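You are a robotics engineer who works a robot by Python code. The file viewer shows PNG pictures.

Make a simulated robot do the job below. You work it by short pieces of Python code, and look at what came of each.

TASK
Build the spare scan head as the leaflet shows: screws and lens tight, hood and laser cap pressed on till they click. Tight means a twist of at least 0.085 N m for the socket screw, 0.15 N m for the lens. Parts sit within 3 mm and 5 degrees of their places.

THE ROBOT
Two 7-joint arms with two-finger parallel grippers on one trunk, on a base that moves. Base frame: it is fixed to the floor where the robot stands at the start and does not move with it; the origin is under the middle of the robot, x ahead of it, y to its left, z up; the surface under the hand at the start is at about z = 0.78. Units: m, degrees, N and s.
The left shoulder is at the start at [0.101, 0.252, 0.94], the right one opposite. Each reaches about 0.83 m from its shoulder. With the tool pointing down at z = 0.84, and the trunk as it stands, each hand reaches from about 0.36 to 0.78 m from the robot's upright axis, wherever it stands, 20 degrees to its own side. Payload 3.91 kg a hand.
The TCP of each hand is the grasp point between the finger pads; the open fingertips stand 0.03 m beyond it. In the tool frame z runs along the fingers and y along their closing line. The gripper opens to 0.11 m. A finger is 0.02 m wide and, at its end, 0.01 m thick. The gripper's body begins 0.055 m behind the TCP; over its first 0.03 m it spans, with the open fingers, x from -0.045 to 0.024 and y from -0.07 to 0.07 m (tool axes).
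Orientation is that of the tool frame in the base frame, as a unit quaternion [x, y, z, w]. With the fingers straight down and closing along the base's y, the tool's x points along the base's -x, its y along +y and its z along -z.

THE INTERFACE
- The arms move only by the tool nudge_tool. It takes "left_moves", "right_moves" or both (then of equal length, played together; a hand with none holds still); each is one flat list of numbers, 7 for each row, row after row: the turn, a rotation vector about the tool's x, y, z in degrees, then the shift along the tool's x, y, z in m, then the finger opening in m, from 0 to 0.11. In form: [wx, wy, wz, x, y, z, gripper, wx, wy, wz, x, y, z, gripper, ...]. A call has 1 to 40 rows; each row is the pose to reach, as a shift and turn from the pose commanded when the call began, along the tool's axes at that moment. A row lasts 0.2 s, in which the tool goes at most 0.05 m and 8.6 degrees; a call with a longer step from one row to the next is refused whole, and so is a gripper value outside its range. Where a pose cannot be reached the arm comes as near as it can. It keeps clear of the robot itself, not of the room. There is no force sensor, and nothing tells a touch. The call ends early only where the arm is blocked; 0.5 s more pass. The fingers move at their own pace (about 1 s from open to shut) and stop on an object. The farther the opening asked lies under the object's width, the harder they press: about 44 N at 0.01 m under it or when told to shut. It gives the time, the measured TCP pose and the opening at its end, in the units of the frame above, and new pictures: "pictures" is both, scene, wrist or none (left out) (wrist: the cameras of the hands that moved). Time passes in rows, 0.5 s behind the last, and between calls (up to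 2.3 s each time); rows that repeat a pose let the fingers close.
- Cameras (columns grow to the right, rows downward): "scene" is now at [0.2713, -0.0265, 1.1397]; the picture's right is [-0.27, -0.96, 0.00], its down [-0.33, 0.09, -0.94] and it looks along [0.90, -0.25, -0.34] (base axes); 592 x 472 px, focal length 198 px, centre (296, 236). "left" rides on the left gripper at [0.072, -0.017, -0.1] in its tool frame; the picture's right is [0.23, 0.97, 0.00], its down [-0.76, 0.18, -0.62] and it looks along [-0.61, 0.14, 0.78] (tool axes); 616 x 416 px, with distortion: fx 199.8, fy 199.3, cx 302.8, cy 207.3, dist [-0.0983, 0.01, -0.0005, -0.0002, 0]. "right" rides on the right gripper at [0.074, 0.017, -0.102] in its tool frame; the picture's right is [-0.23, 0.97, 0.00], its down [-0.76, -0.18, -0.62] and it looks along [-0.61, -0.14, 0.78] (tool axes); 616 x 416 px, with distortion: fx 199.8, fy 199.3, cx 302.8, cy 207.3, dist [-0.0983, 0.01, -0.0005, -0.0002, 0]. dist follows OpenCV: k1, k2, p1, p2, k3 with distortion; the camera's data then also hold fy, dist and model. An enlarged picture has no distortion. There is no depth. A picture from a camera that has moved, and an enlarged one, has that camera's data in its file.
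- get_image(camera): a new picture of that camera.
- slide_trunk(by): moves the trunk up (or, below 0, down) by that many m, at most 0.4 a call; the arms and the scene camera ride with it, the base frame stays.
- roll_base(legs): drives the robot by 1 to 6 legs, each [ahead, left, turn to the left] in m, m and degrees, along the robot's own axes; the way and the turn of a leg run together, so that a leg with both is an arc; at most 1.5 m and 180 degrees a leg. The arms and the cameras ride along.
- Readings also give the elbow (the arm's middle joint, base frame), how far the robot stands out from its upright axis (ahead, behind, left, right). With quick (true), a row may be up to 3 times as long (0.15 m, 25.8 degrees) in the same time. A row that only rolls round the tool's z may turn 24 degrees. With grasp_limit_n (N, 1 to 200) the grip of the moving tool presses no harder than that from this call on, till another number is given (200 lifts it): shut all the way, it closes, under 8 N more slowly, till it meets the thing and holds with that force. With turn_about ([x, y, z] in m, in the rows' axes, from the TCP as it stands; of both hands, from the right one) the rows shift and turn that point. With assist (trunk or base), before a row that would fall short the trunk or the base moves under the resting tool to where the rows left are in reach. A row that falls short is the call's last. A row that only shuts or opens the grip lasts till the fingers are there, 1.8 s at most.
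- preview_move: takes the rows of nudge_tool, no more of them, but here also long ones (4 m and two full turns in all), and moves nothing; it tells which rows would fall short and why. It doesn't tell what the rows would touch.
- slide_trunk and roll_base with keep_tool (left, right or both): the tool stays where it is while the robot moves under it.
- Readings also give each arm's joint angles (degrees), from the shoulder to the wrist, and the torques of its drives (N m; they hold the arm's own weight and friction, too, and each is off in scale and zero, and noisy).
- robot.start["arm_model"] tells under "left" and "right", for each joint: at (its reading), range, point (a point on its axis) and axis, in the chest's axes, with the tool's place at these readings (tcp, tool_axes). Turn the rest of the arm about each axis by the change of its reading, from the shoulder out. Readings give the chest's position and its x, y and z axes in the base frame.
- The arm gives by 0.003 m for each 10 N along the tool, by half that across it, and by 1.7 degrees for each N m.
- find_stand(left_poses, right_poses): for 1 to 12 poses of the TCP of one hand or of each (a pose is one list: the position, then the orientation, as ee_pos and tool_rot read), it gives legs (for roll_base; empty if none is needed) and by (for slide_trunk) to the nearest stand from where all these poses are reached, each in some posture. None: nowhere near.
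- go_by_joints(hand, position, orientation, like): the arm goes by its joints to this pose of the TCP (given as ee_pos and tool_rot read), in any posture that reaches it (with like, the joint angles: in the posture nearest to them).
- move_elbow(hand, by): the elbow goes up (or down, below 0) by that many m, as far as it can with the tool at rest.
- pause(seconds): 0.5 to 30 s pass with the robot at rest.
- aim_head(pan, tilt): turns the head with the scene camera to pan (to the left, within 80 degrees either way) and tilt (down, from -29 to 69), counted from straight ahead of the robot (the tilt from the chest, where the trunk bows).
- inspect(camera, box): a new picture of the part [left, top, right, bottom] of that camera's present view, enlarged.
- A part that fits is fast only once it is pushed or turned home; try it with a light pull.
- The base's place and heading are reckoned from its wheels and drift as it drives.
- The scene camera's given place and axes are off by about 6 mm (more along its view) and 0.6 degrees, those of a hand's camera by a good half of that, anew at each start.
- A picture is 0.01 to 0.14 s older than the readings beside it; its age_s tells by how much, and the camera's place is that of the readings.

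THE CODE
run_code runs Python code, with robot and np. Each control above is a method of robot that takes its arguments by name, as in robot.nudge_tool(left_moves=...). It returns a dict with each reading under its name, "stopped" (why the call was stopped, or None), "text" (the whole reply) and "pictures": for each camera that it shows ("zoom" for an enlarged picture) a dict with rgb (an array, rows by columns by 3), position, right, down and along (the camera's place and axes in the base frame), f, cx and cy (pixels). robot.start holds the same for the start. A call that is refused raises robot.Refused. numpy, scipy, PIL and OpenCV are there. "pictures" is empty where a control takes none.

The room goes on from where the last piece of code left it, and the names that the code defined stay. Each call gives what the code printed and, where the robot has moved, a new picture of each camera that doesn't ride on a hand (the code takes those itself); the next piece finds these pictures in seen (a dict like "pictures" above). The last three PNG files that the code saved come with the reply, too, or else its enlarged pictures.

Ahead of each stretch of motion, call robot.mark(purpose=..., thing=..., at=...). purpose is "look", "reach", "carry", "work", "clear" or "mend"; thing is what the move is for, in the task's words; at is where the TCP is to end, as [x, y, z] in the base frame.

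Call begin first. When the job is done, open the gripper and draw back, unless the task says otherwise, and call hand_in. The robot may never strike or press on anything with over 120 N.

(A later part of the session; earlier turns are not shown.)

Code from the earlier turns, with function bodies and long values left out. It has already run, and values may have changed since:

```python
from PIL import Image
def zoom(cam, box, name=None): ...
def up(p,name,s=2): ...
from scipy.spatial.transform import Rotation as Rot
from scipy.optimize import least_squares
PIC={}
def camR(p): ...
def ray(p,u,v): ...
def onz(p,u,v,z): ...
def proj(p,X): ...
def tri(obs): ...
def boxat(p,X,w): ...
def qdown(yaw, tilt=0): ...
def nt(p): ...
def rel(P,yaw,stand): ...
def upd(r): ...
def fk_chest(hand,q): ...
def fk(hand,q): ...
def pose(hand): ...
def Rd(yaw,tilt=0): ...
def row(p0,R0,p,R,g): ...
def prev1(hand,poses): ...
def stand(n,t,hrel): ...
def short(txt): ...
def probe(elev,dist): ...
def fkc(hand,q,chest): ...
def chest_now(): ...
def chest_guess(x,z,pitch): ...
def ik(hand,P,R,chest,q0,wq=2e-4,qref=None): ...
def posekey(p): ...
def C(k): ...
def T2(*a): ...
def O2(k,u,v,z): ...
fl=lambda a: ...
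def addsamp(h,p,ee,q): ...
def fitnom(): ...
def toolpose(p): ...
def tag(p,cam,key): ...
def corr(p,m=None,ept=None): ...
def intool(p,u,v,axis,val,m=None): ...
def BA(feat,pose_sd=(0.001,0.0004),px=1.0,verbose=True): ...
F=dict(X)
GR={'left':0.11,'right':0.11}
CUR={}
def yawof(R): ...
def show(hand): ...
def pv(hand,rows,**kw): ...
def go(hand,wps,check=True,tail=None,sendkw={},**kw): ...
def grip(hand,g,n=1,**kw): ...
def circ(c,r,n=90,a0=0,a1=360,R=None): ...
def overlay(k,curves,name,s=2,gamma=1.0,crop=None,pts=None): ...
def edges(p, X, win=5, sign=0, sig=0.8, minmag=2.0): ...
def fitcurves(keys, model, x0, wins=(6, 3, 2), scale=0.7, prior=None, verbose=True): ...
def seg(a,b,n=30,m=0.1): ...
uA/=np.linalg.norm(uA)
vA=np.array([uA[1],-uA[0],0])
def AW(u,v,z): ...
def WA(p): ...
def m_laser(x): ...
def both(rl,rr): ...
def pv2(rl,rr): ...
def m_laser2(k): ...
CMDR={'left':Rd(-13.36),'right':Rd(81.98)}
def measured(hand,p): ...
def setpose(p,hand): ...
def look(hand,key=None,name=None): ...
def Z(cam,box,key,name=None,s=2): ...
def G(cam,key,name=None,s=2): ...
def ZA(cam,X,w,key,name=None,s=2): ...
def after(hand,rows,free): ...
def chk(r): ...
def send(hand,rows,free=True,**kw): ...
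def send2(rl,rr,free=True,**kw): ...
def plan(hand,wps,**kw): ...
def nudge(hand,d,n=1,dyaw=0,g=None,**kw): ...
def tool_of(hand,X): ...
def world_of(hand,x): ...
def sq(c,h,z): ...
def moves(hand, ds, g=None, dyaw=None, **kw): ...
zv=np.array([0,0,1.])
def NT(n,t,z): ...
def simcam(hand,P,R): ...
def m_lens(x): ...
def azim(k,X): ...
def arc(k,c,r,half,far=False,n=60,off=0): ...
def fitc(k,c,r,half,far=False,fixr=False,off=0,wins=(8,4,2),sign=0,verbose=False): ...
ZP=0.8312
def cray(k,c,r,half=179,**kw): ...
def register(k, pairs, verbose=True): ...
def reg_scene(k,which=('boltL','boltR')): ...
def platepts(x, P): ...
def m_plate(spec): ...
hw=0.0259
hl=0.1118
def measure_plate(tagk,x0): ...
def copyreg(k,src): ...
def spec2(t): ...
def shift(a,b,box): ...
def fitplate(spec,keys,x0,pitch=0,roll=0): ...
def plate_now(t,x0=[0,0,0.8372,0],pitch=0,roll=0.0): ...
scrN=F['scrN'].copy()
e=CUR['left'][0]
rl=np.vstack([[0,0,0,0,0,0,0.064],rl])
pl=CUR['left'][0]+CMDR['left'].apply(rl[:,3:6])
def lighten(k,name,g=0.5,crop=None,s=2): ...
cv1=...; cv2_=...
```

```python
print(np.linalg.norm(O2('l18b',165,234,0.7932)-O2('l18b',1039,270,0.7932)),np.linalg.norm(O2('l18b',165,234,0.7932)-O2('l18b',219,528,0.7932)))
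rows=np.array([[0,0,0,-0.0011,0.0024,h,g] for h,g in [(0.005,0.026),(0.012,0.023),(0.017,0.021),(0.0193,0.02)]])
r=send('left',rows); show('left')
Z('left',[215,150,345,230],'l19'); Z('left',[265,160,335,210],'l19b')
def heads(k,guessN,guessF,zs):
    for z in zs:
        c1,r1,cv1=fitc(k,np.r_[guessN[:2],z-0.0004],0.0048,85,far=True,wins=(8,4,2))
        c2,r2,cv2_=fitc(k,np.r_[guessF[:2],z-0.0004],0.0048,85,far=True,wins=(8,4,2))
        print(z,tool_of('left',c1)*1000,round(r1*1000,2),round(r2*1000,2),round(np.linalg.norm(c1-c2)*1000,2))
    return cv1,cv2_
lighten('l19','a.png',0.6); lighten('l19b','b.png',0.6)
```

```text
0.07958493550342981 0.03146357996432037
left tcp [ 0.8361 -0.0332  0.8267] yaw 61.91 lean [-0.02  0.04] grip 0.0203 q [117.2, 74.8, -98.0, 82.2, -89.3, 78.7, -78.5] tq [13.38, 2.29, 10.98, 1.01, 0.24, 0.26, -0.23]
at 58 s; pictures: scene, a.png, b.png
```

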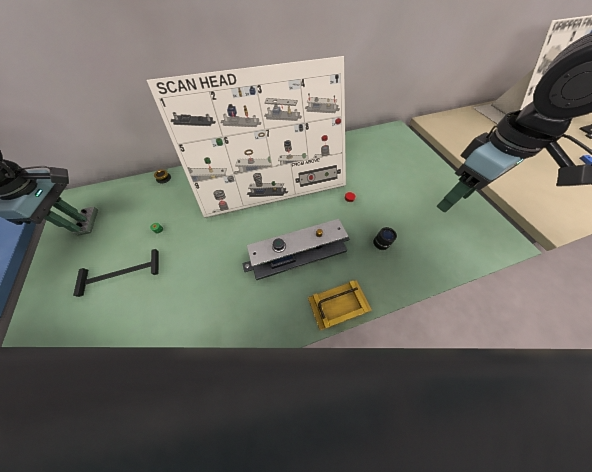

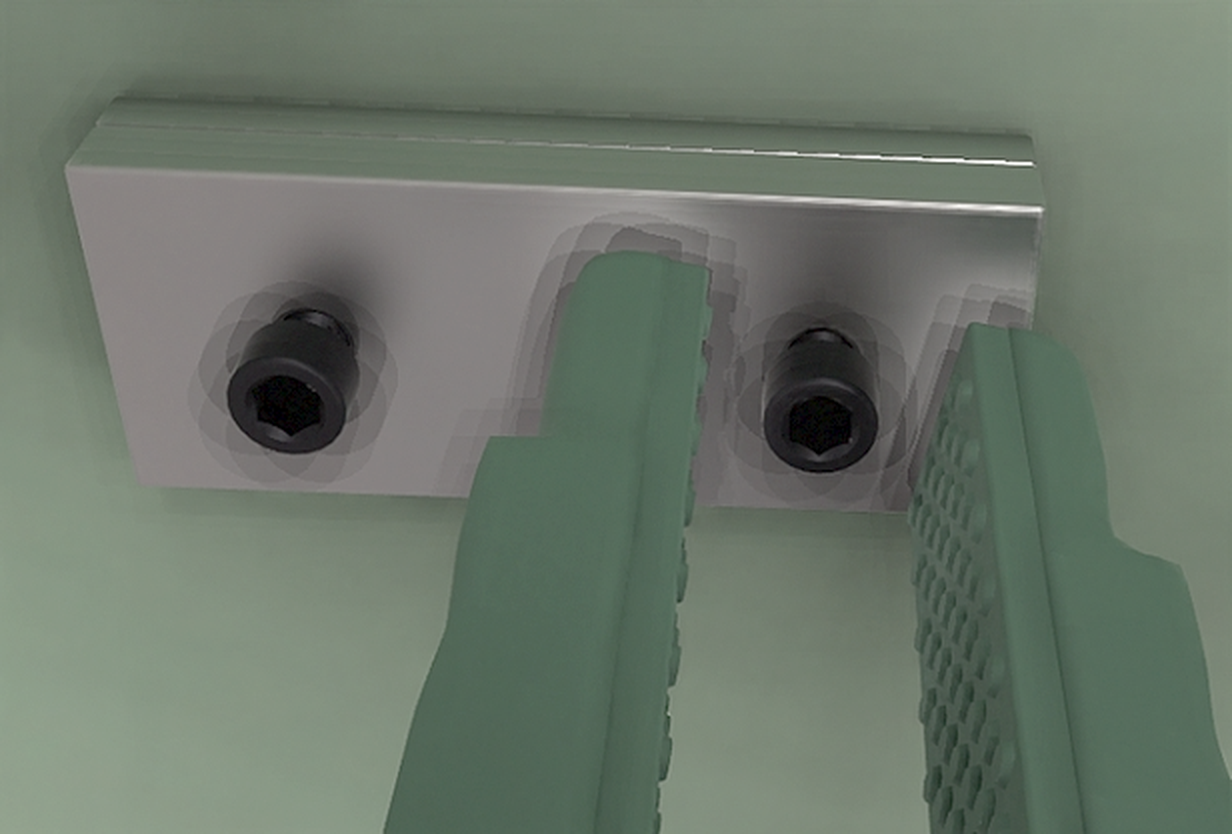

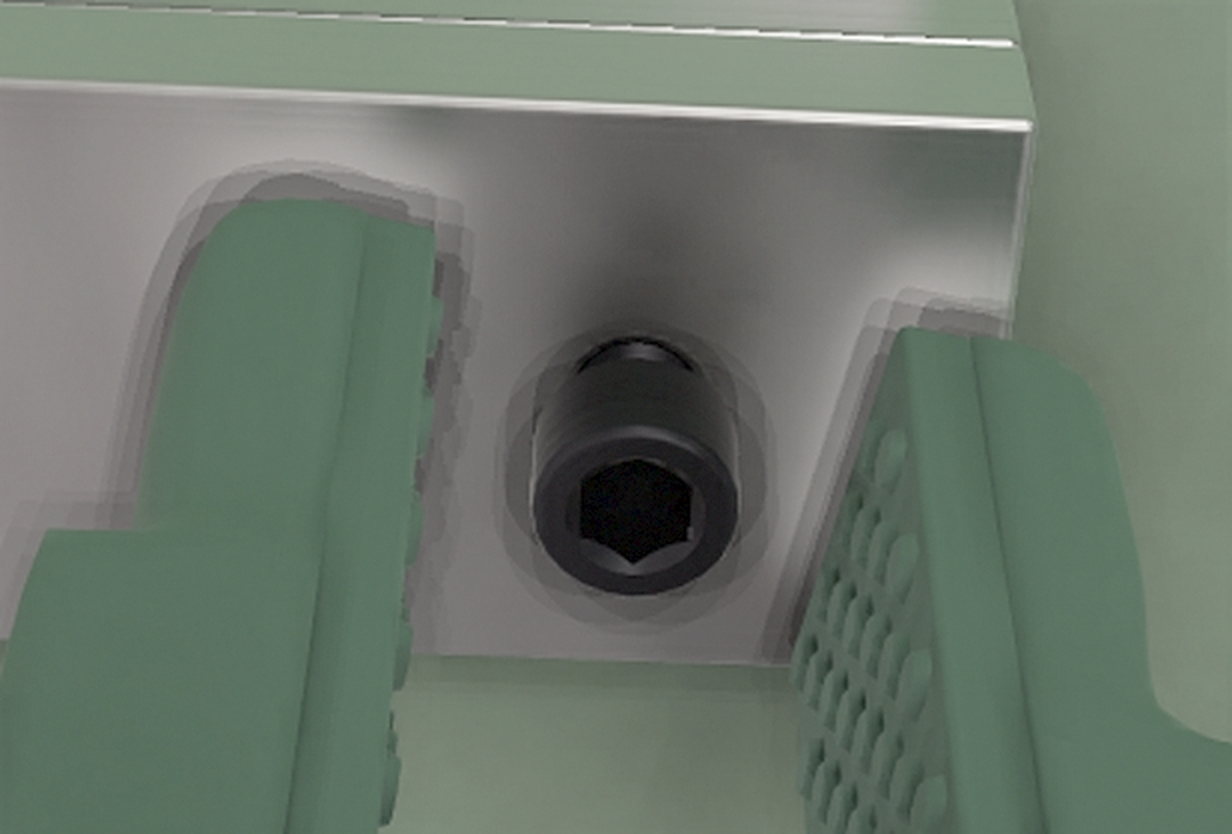

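```python
for z in (0.8015,0.8025,0.8035):
    heads('l19',O2('l19',821,424,z),O2('l19',286,404,z),[z])
    zb=z-0.0095; print('   block length',np.linalg.norm(O2('l19',66,167,zb)-O2('l19',1044,209,zb)))
for u,v in [(434,229),(902,328)]: print(intool(PIC['l19b'],u,v,2,0.03)*1000)
```

```text
0.8015 [-0.2919  0.343  25.6006] 4.8 4.84 44.55
   block length 0.0798657043085145
0.8025 [ 0.3633  0.1955 24.6002] 4.76 4.81 44.2
   block length 0.0792899883174951
0.8035 [ 1.0184  0.0481 23.5999] 4.73 4.77 43.86
   block length 0.07871427232647579
[  9.9475 -11.4999  30.    ]
[ 9.7221 10.8431 30.    ]
at 58 s; pictures: none, as the robot has not moved
```

```python
r=grip('left',0.0,grasp_limit_n=25)
Z('left',[265,160,335,210],'l20'); lighten('l20','a.png',0.6)
e=CUR['left'][0]
HL=AW(0.1002,-0.0002,0.8372); HR=AW(-0.1002,0,0.8372)
up_=np.array([[0,0,0,0,0,-h,0] for h in (0.003,0.008,0.016,0.028)])
rl=plan('left',[(e+[0,0,0.028],None,None,0.012),(e+[0,0,0.07],None,None,0.025),(HL+[0,0,0.072],228,None,0.04),(HL+[0,0,0.0475],None,None,0.012)],rad=0.015,w=8.3)
print(len(rl),pv('left',rl)); print(rl[:8].round(4))
```

```text
left tcp [ 0.8361 -0.0334  0.8269] yaw 61.91 lean [-0.01  0.03] grip 0.0084 q [117.3, 74.8, -98.0, 82.2, -89.3, 78.8, -78.5] tq [13.31, 2.22, 10.7, 0.99, 0.27, 0.22, -0.19]
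27 every row is in reach
[[  0.0028  -0.0011  -0.       0.       0.      -0.0064   0.    ]
 [  0.0057  -0.0021  -0.       0.       0.      -0.0181   0.    ]
 [  0.0085  -0.0032  -0.       0.       0.      -0.0348   0.    ]
 [  0.0085  -0.0032  -0.0784   0.0002   0.0001  -0.0584   0.    ]
 [  0.0087  -0.0027  -6.8391   0.019    0.0054  -0.0705   0.    ]
 [  0.0089  -0.0021 -14.842    0.0412   0.0117  -0.0711   0.    ]
 [  0.009   -0.0014 -22.8448   0.0634   0.018   -0.0717   0.    ]
 [  0.0092  -0.0008 -30.8477   0.0856   0.0243  -0.0723   0.    ]]
at 59 s; pictures: scene, a.png
```

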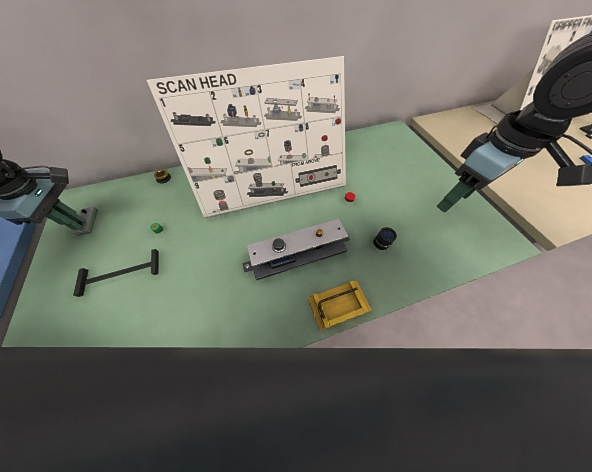

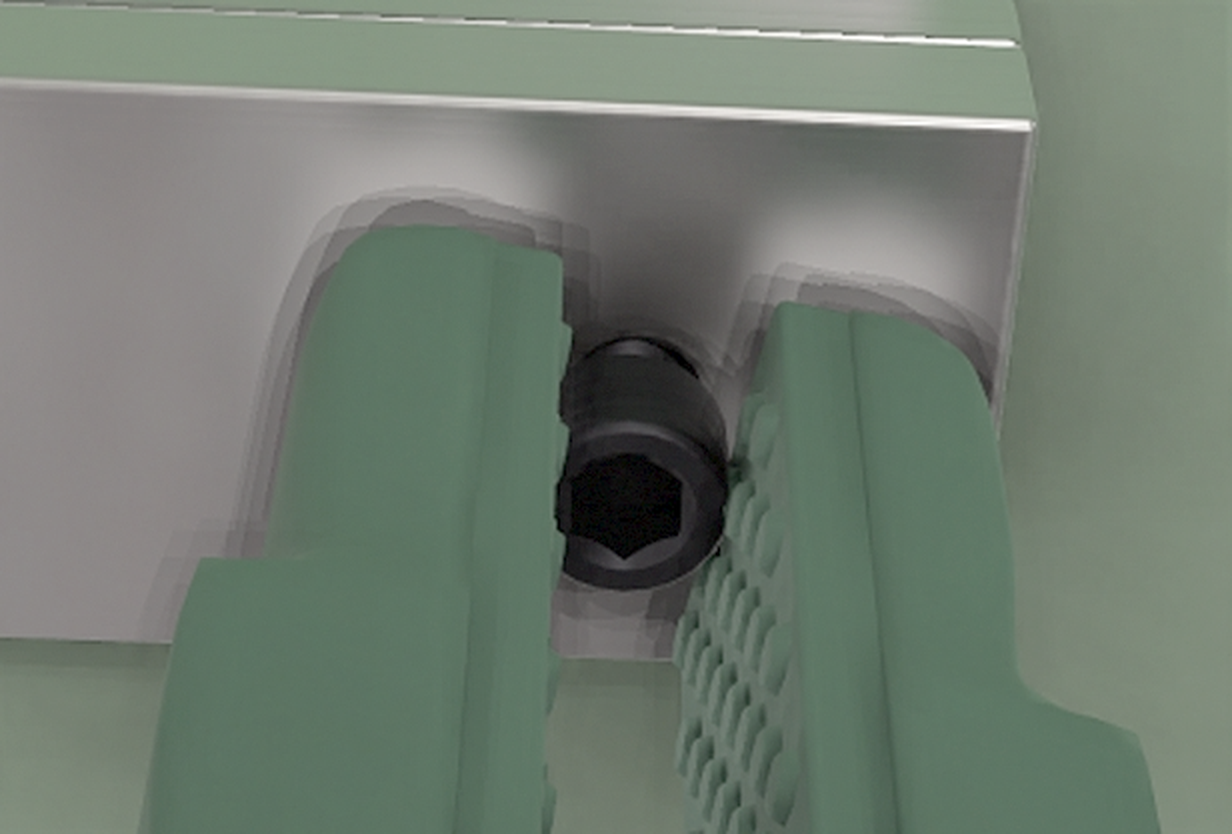

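```python
robot.mark(purpose='carry', thing='first socket screw', at=fl(HL+[0,0,0.036]))
r=send('left',up_); show('left')
Z('left',[265,150,335,200],'l21'); lighten('l21','a.png',0.6)
ZA('scene',world_of('left',[0,0,0.04]),60,'s21','b.png')
```

```text
left tcp [ 0.8371 -0.0343  0.8558] yaw 61.85 lean [-0.  0.] grip 0.0083 q [119.6, 75.6, -96.1, 83.1, -89.4, 82.9, -78.4] tq [13.41, 1.33, 11.07, 0.68, 0.29, 0.25, -0.27]
at 60 s; pictures: scene, a.png, b.png
```

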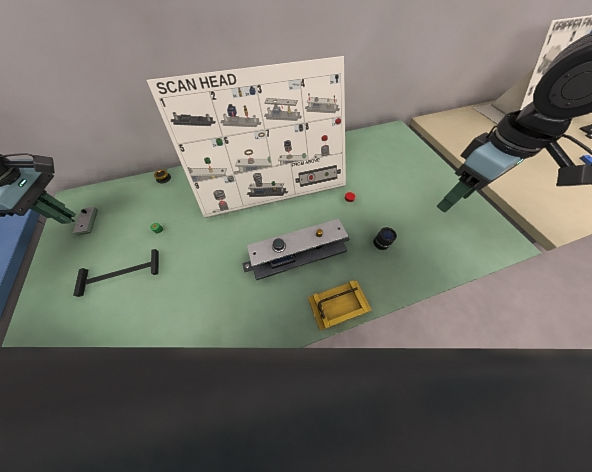

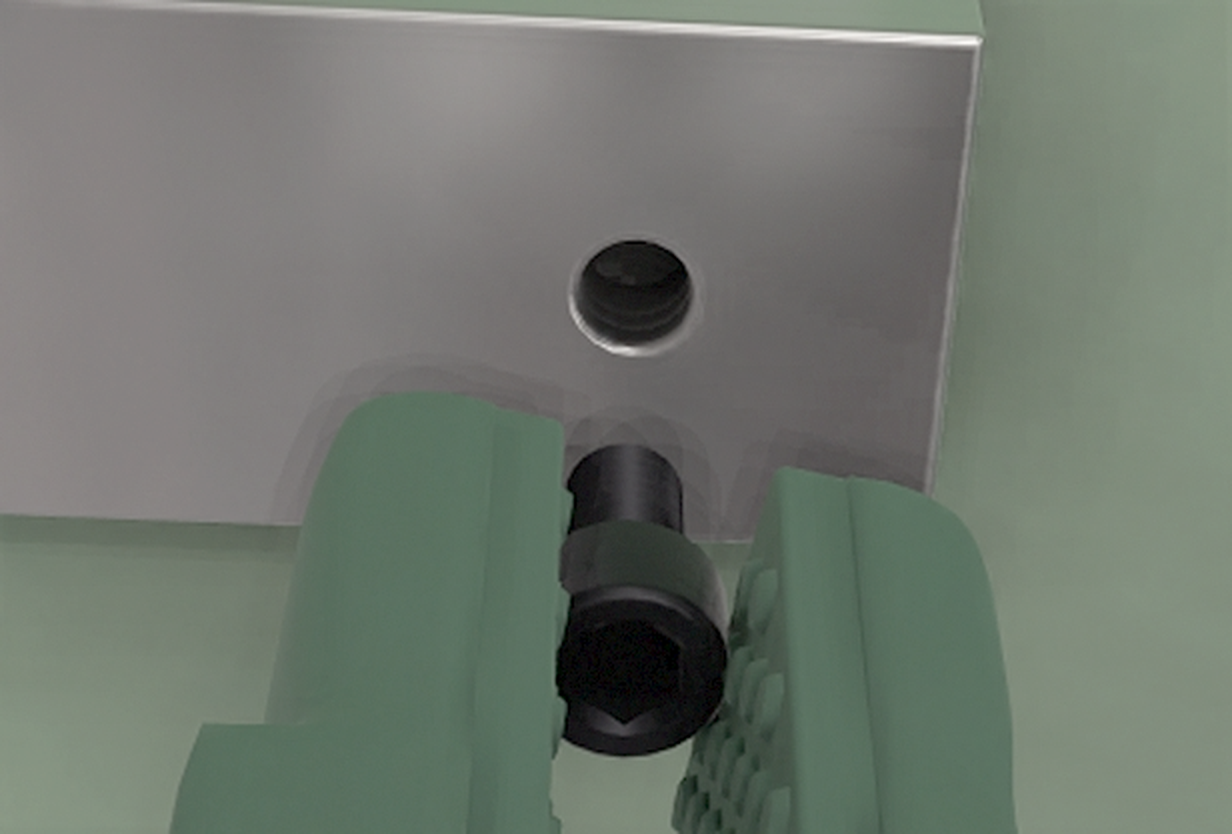

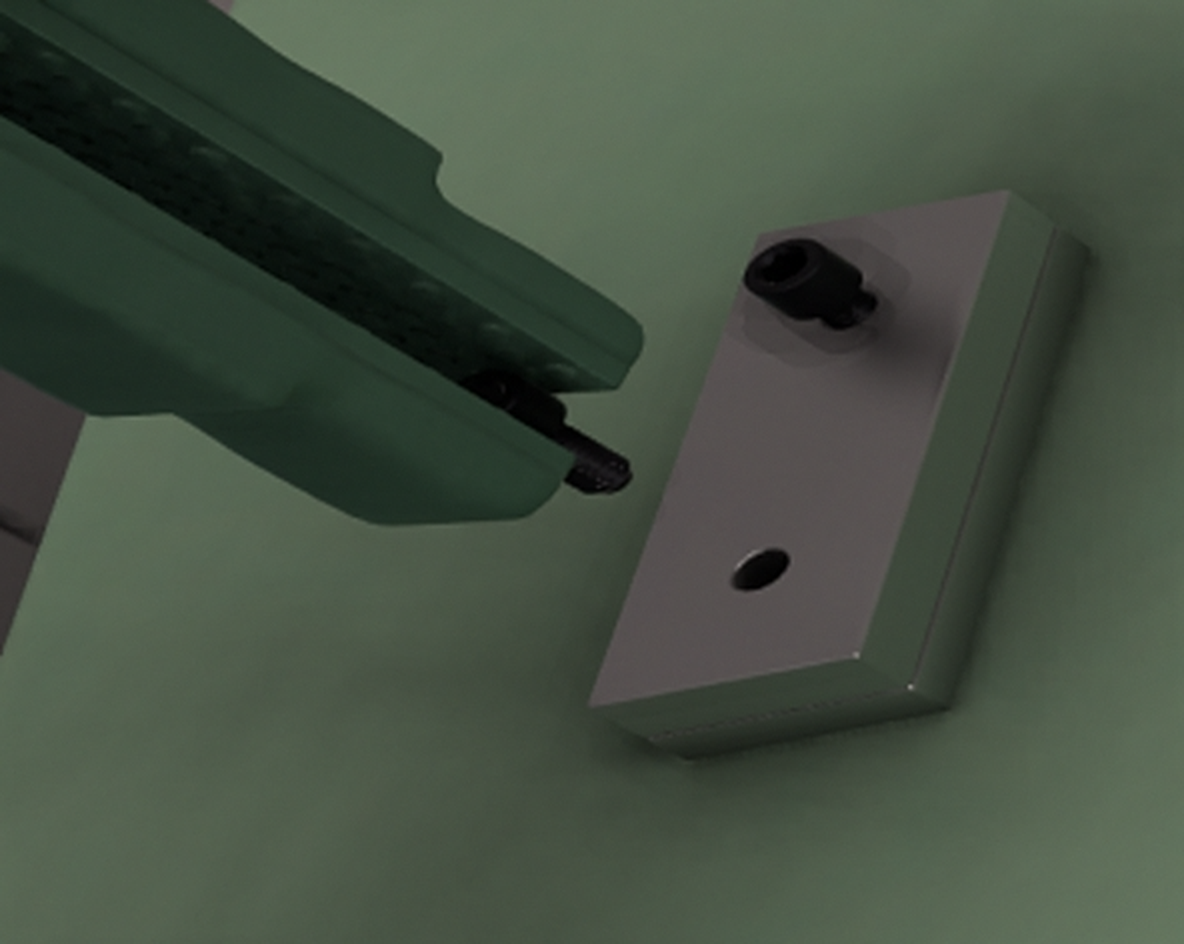

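```python
print('head top',intool(PIC['l21'],624,669,2,0.0245)*1000,'tip near edge',intool(PIC['l21'],628,444,0,0.0037)*1000,'head bottom near edge',intool(PIC['l21'],628,520,0,0.0057)*1000)
e=CUR['left'][0]
rl=plan('left',[(e+[0,0,0.045]-0.02*uA-0.01*vA,70,None,0.025),(HL+[0,0,0.07],228,None,0.04),(HL+[0,0,0.0475],None,None,0.012)],rad=0.015,w=8.3)
t=pv('left',rl); print(len(rl),t)
if 'every row' in t:
    r=send('left',rl); show('left')
    Z('left',[250,130,350,200],'l22'); lighten('l22','a.png',0.7)
    ZA('right',HL+[0,0,0.006],100,'r22'); lighten('r22','b.png',0.6); ZA('scene',AW(0.09,0,0.84),70,'s22','c.png')
```

```text
head top [ 0.8259 -0.4822 24.5   ] tip near edge [ 3.7    -0.9979 40.3361] head bottom near edge [ 5.7    -1.4111 29.6686]
24 every row is in reach
left tcp [ 0.5045 -0.3783  0.8851] yaw -132.14 lean [ 0.17 -0.21] grip 0.0083 q [126.9, 30.3, -98.4, 123.2, -88.6, 82.5, 172.5] tq [16.17, 1.66, 10.08, 1.03, 0.1, 0.24, -0.2]
at 65 s; pictures: scene, a.png, b.png, c.png
```

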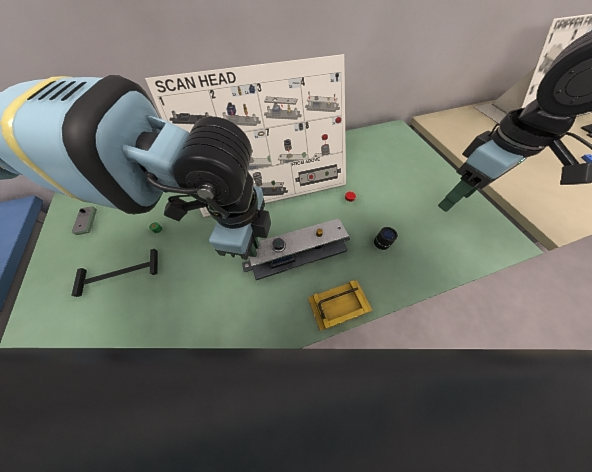

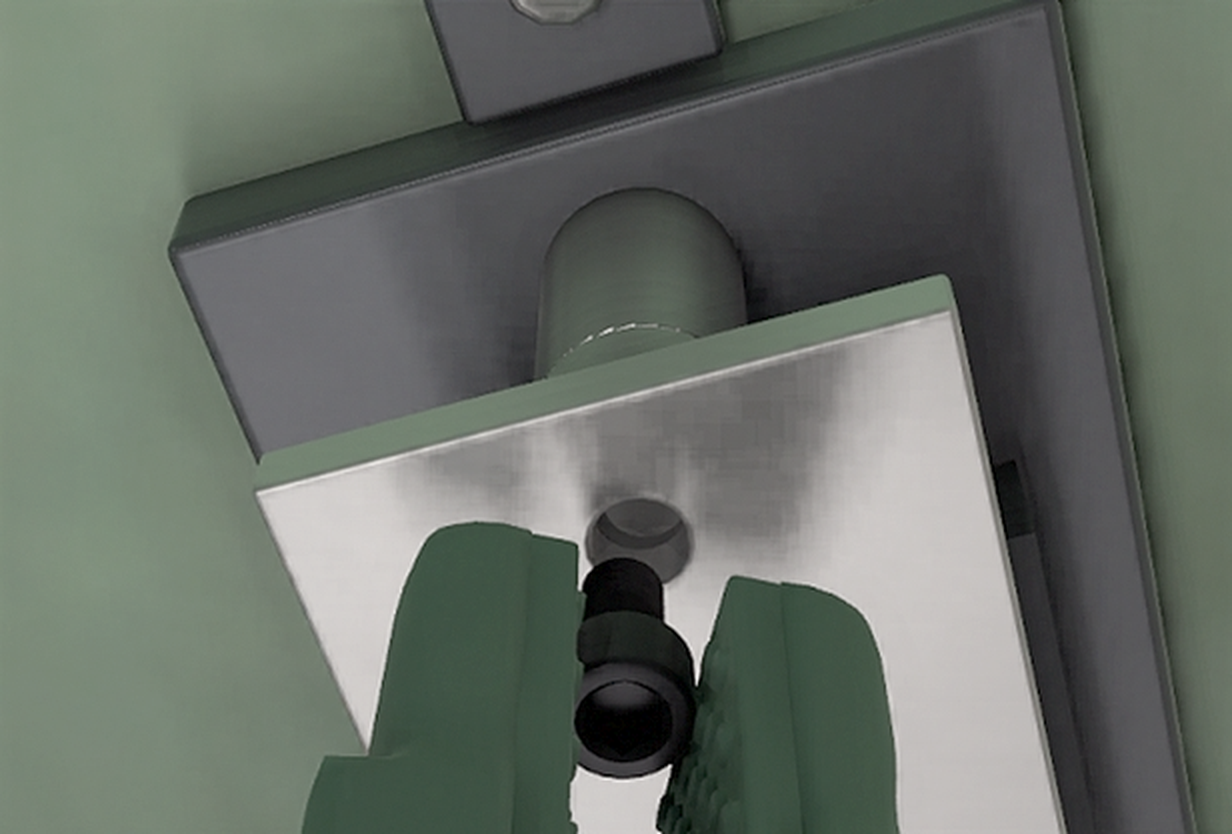

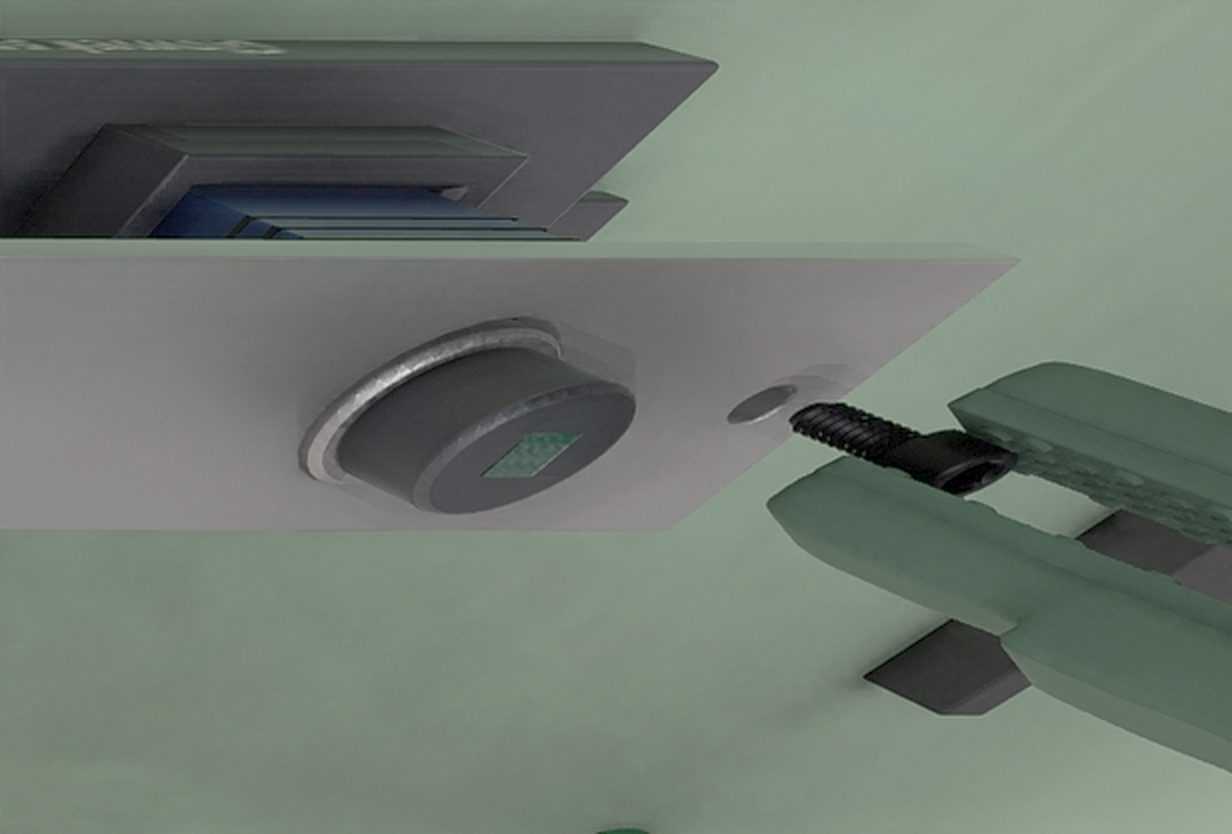

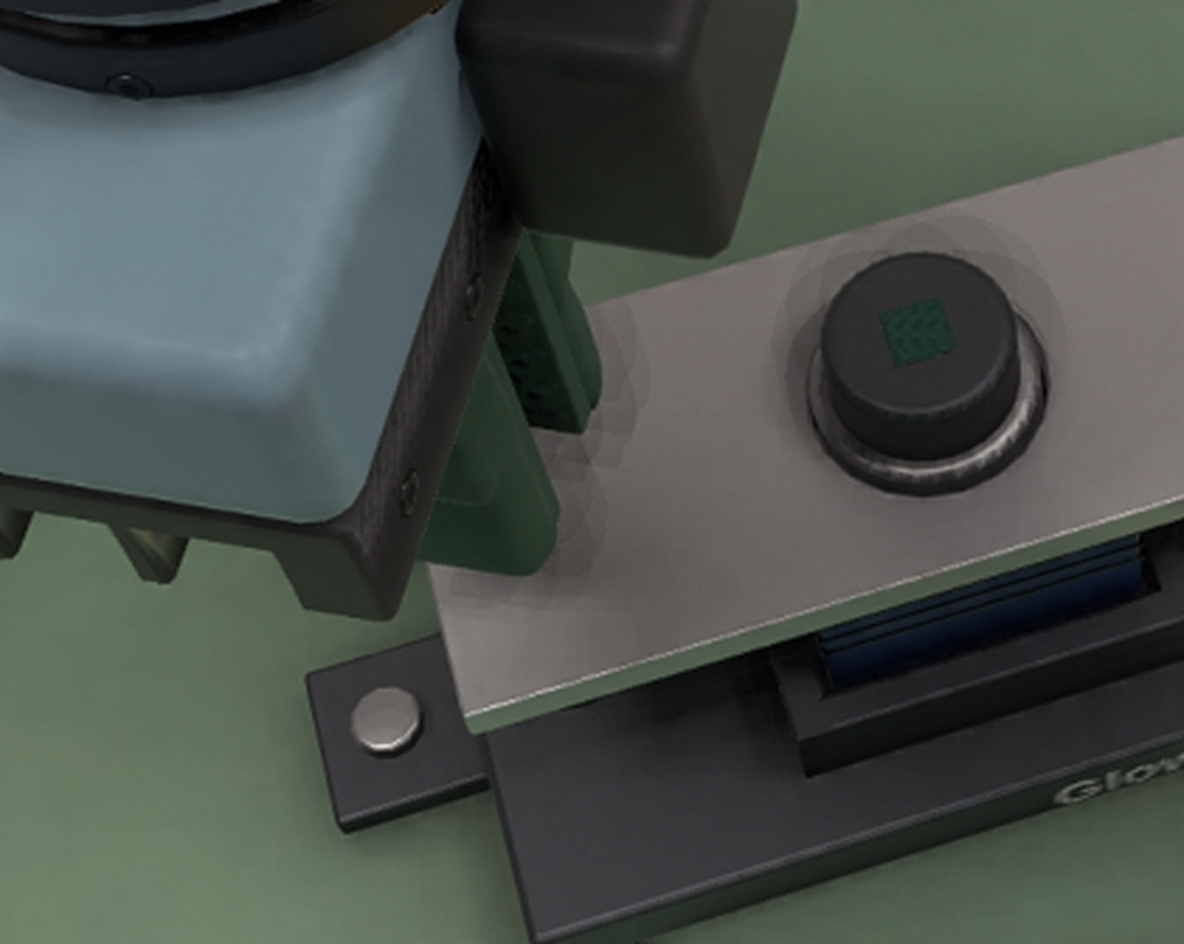

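```python
PLX=np.array([-0.00005,-0.00019,0.8372,0.002,0,0])
def regfit(k,curves,wins=(14,6,3,2),sd=(0.002,0.001),verbose=True):
    base=dict(PIC[k])
    def mk(x):
        q=dict(base); q['position']=np.array(base['position'])+x[:3]
        q['right'],q['down'],q['along']=camR(base)@Rot.from_rotvec(x[3:]).as_matrix().T; return q
    x=np.zeros(6)
    for win in wins:
        obs=[edges(corr(mk(x)),X,win) for X in curves]
        def f(y):
            cp=corr(mk(y)); res=[]
            for X,ob in zip(curves,obs):
                if ob:
                    e=((proj(cp,X[[o[0] for o in ob]])-np.array([o[1] for o in ob]))*np.array([o[2] for o in ob])).sum(1)
                    sc=max(0.7,win/4); res.append(0.4*np.sign(e)*sc*np.sqrt(np.log1p((e/sc)**2)))
            return np.r_[np.concatenate(res),y[:3]/sd[0],y[3:]/sd[1]]
        s=least_squares(f,x,x_scale=1e-3); x=s.x
    PIC[k]=mk(x)
    if verbose: print('regfit',k,(x[:3]*1000).round(2),np.degrees(x[3:]).round(3),'med',(np.median(np.abs(s.fun[:-6]))/0.4).round(2))
def pl(a,b,z=0): return platepts(PLX,seg([*a,z],[*b,z],40,0.03))
def pc(u,r,z=0,a0=0,a1=360): return platepts(PLX,circ([u,0,z],r,50,a0,a1))
print([ (WA(O2('l22',*uv,0.8372))*1000).round(1) for uv in [(257,492),(952,311),(640,540)]])
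print([ (WA(O2('r22',*uv,0.8372))*1000).round(1) for uv in [(1020,261),(670,531),(762,404)]])
register('l22',[((257,492),platepts(PLX,[hl,hw,0])),((952,311),platepts(PLX,[hl,-hw,0])),((640,540),platepts(PLX,[0.1002,0,0]))])
register('r22',[((1020,261),platepts(PLX,[hl,-hw,0])),((670,531),platepts(PLX,[hl,hw,0])),((762,404),platepts(PLX,[0.1002,0,0]))])
def cyl_sil(k,a,b,r,side,n=20):
    o=C(k)['position']; ax=(b-a)/np.linalg.norm(b-a); w=np.cross(ax,o-(a+b)/2); w/=np.linalg.norm(w); return seg(a+side*r*w,b+side*r*w,n,0)
def screwcurves(k,top,ax=-zv,L=0.018):
    R=Rot.align_vectors([-ax],[zv])[0]
    return [circ(top+ax*0.0004,0.0048,50,R=R),circ(top+ax*0.0057,0.005,50,R=R),circ(top+ax*(L-0.0005),0.003,40,R=R)]+[cyl_sil(k,top+ax*0.007,top+ax*(L-0.001),0.003,s) for s in(-1,1)]
X_,res=T2(('l22',624,718),('r22',980,474)); print('head top',WA(X_)*1000,res,tool_of('left',X_)*1000)
overlay('l22',screwcurves('l22',X_)+[pc(0.1002,0.0039)],'a.png',gamma=0.6,crop=(420,420,860,830),s=2); overlay('r22',screwcurves('r22',X_)+[pc(0.1002,0.0039)],'b.png',gamma=0.6,crop=(690,340,1090,560),s=2)
def big(name,f=2.5):
    im=Image.open(name); im.resize((int(im.width*f),int(im.height*f)),Image.LANCZOS).save(name)
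big('a.png',2); big('b.png',3)
```

```text
[array([112.5, -24.8, 837.2]), array([112.4,  26.8, 837.2]), array([101. ,   1. , 837.2])]
[array([112.2, -25.7, 837.2]), array([113. ,  25.7, 837.2]), array([100.7,  -0.1, 837.2])]
reg l22 [ -58.29  -96.69 -213.88] [-0.416  0.736 -0.186] res mm 14.040000000000001
reg r22 [-0.87 -1.1   0.44] [-0.004  0.033 -0.019] res mm 0.24
head top [125.0187   4.5661 849.0192] [0.0005, 0.0005] [23.9701 -7.7335 36.0264]
at 65 s; pictures: a.png, b.png
```

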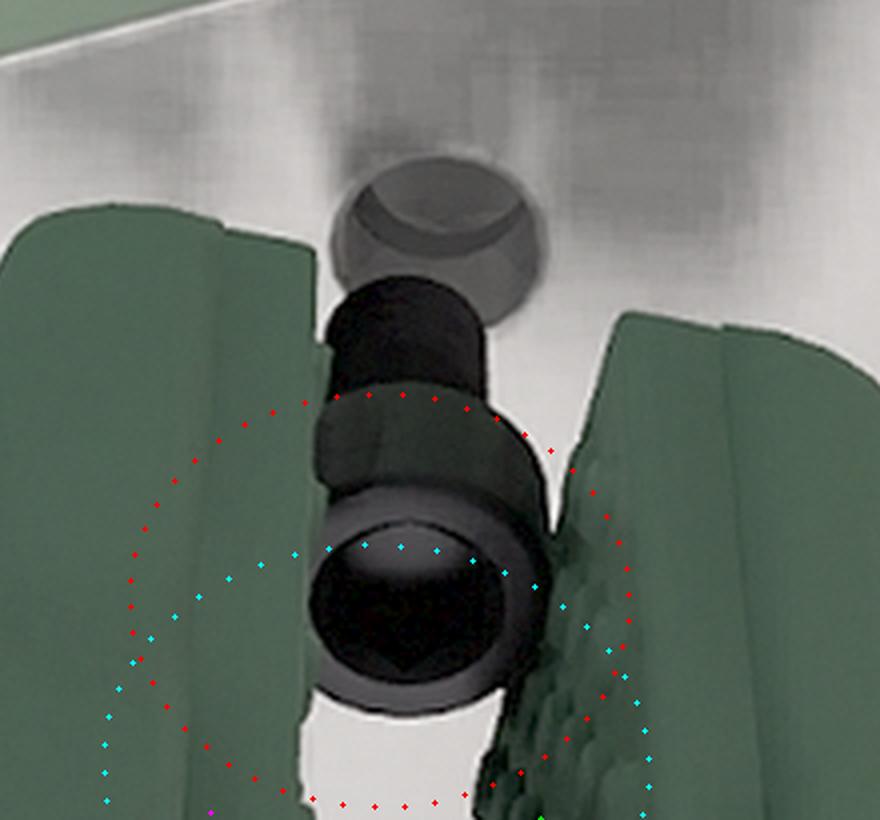

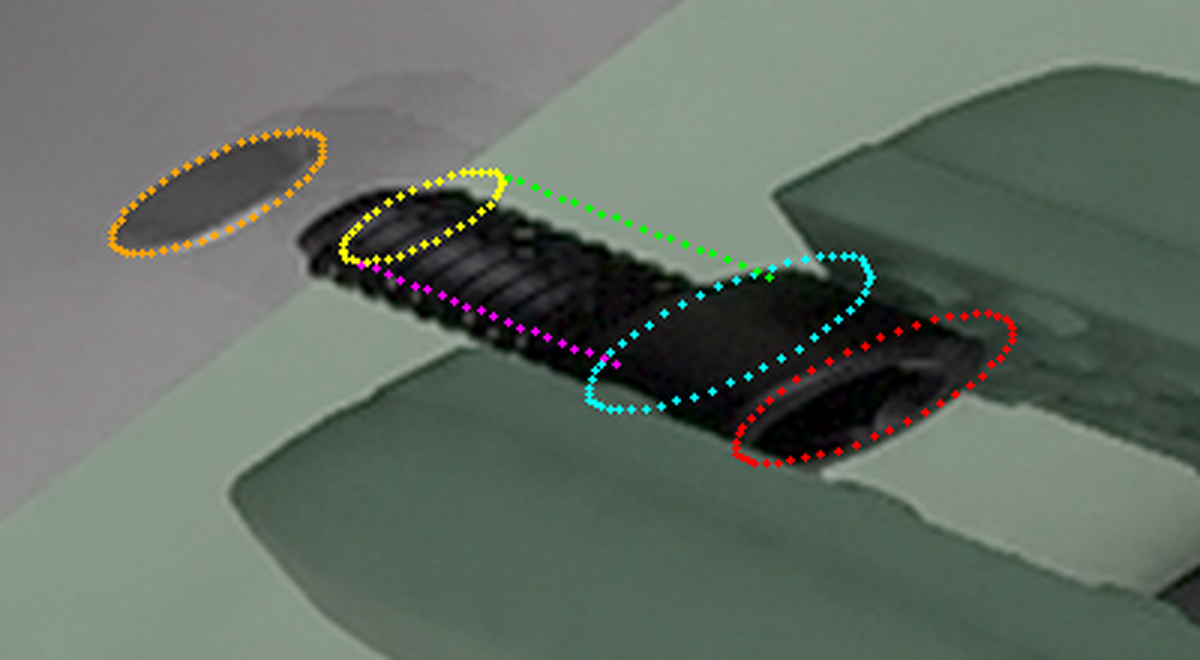

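```python
setpose(PIC['l22'],'left')
register('l22',[((257,492),platepts(PLX,[hl,-hw,0])),((952,311),platepts(PLX,[hl,hw,0])),((640,540),platepts(PLX,[0.1002,0,0]))])
X_,res=T2(('l22',624,718),('r22',977,474)); print('head top',WA(X_)*1000,res)
def intool_reg(k,X):
    e,R=toolpose(PIC[k]); return R.inv().apply(X-e)
print('in tool',intool_reg('l22',X_)*1000,'hole in tool',intool_reg('l22',platepts(PLX,[0.1002,0,0]))*1000)
overlay('l22',screwcurves('l22',X_)+[pc(0.1002,0.0039),circ(AW(0.1002,0,ZP),0.0038,40),circ(AW(0.1002,0,ZP-0.0008),0.003,40)],'a.png',gamma=0.6,crop=(420,420,860,830),s=2); overlay('r22',screwcurves('r22',X_)+[pc(0.1002,0.0039)],'b.png',gamma=0.6,crop=(690,340,1090,560),s=2)
big('a.png',2); big('b.png',3)
```

```text
reg l22 [-1.28 -0.06  0.73] [-0.004  0.031  0.017] res mm 0.11000000000000001
head top [ 99.7881  -1.9584 859.6663] [0.0002, 0.0002]
in tool [-0.3412 -0.3237 26.1852] hole in tool [ 0.7535  0.7798 48.6554]
at 65 s; pictures: a.png, b.png
```

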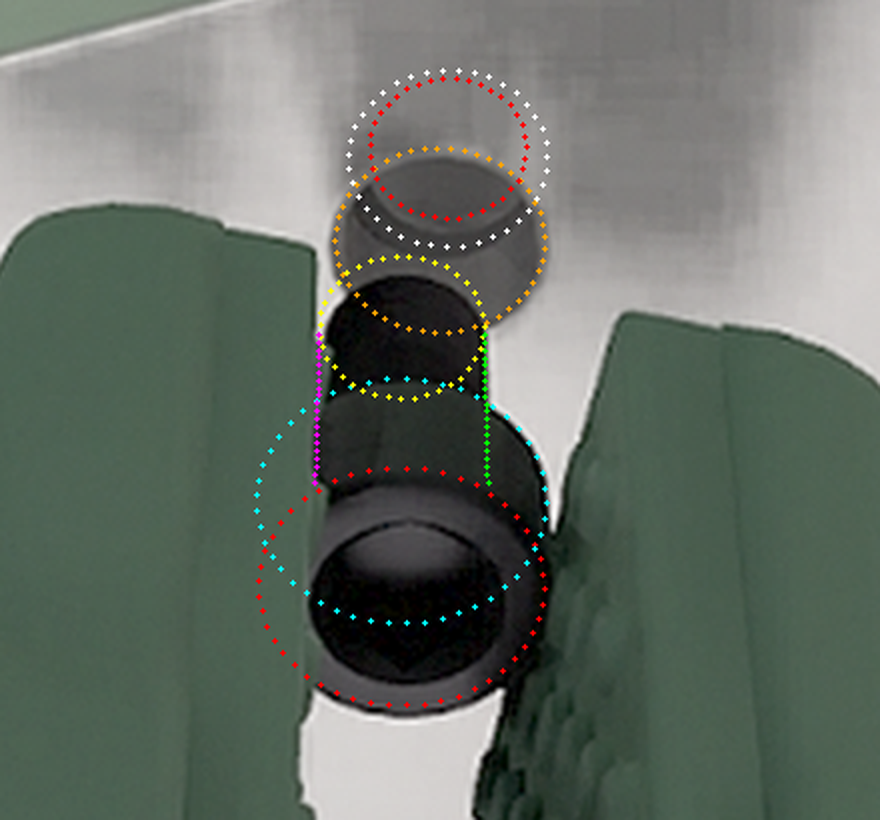

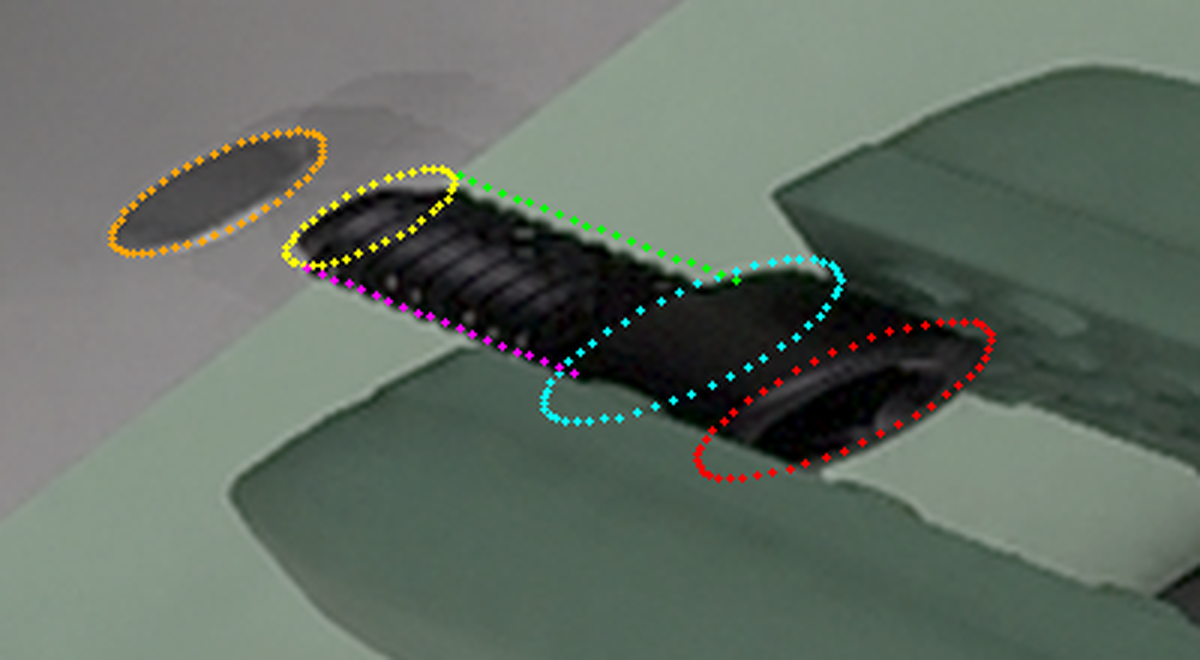

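```python
def m_screw(keys,tilt=False):
    def m(x):
        top=x[:3]; ax=np.array([x[4],x[5],-1.]) if tilt else -zv; ax=ax/np.linalg.norm(ax); L=x[3]
        R=Rot.align_vectors([-ax],[zv])[0]; out=[]
        for k in keys:
            a=azim(k,top)
            out+=[(k,circ(top+ax*0.0004,0.0048,30,a+140,a+220,R=R),0),(k,circ(top+ax*L,0.0024,20,a-45,a+45,R=R),0)]
            if k[0]=='l': out+=[(k,cyl_sil(k,top+ax*0.0115,top+ax*0.0150,0.00295,1,10),0),(k,circ(top+ax*0.0057,0.005,12,a-70,a-45,R=R),0)]
            else: out+=[(k,cyl_sil(k,top+ax*0.009,top+ax*(L-0.0015),0.00295,s),0) for s in(-1,1)]
        return out
    return m
x=fitcurves(['l22','r22'],m_screw(['l22','r22']),np.r_[X_,0.018],wins=(5,3,2))
print(WA(x[:3])*1000,x[3],'tool',intool_reg('l22',x[:3])*1000)
for k,nm,cr,f in (('l22','a.png',(420,420,860,830),2),('r22','b.png',(690,340,1090,560),3)):
    overlay(k,[c[1] for c in m_screw(['l22','r22'])(x) if c[0]==k],nm,gamma=0.6,crop=cr); big(nm,f)
for r_,z in [(0.0039,0.8372)]:
    c,rr_,cv=fitc('l22',platepts(PLX,[0.1002,0,0]),r_,110,wins=(4,2)); print('plate hole',WA(c)*1000,rr_)
c,rr_,cv=fitc('l22',AW(0.1002,0,ZP-0.0008),0.003,55,far=True,wins=(4,2),fixr=True); print('post hole',WA(c)*1000,rr_)
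```

```text
fit [ 0.5029 -0.3788  0.8601  0.018 ] n 162 median |r| 0.2 inliers 0.91
[ 99.5371  -1.7655 860.0951] 0.01797714103736493 tool [-0.4689 -0.032  25.7578]
plate hole [ 99.674   -0.5453 837.2   ] 0.004070119598155852
post hole [ 99.5582  -0.1846 830.4   ] 0.00300081469364352
at 65 s; pictures: a.png, b.png
```

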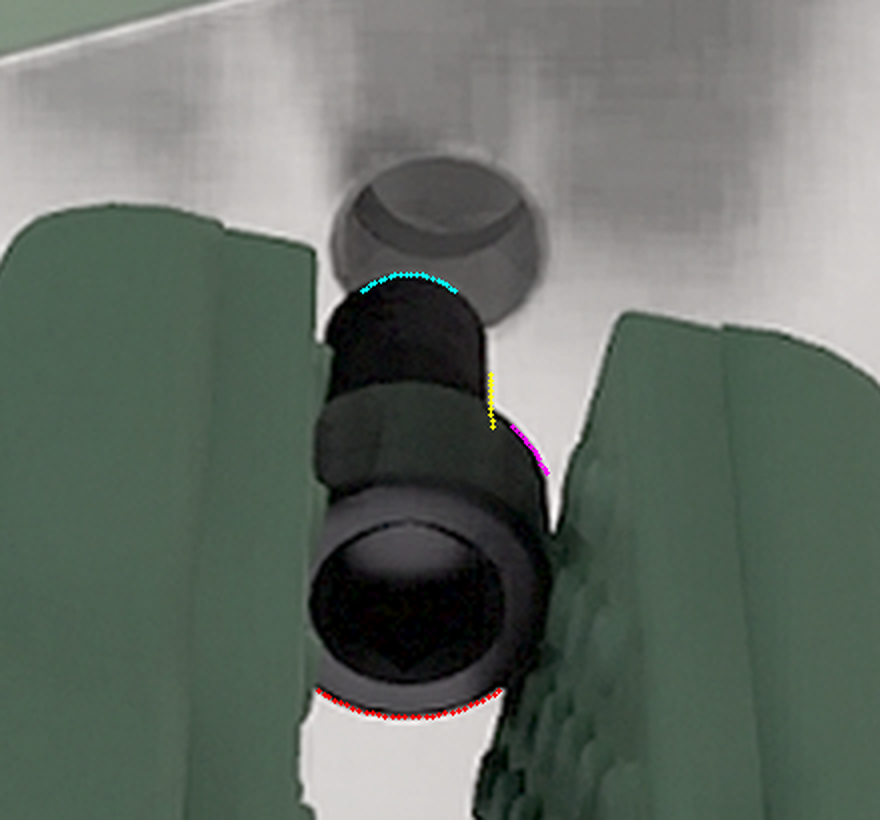

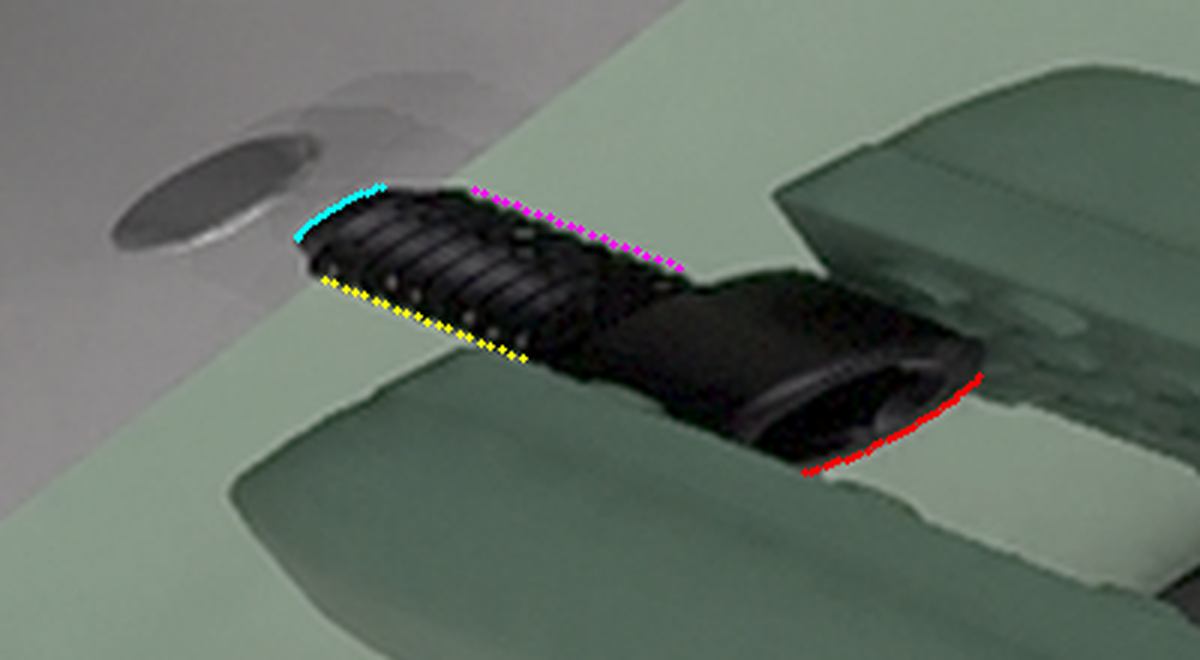

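```python
d=0.0004*uA+0.0015*vA
hs=(0.001,0.003,0.006,0.009,0.0112)
rows=moves('left',[d-zv*h for h in hs],dyaw=[-2,-4,-4,-4,-4])
robot.mark(purpose='carry', thing='first socket screw', at=fl(HL+[0,0,0.036]))
r=send('left',rows); show('left')
Z('left',[250,130,350,200],'l23'); lighten('l23','a.png',0.7)
ZA('right',HL+[0,0,0.006],100,'r23'); lighten('r23','b.png',0.6)
```

```text
left tcp [ 0.5064 -0.3771  0.8741] yaw -136.09 lean [ 0.06 -0.16] grip 0.0084 q [125.7, 30.4, -99.2, 123.0, -90.3, 81.9, 168.4] tq [15.56, 1.1, 9.87, 1.46, 0.39, 0.34, -0.25]
at 67 s; pictures: scene, a.png, b.png
```

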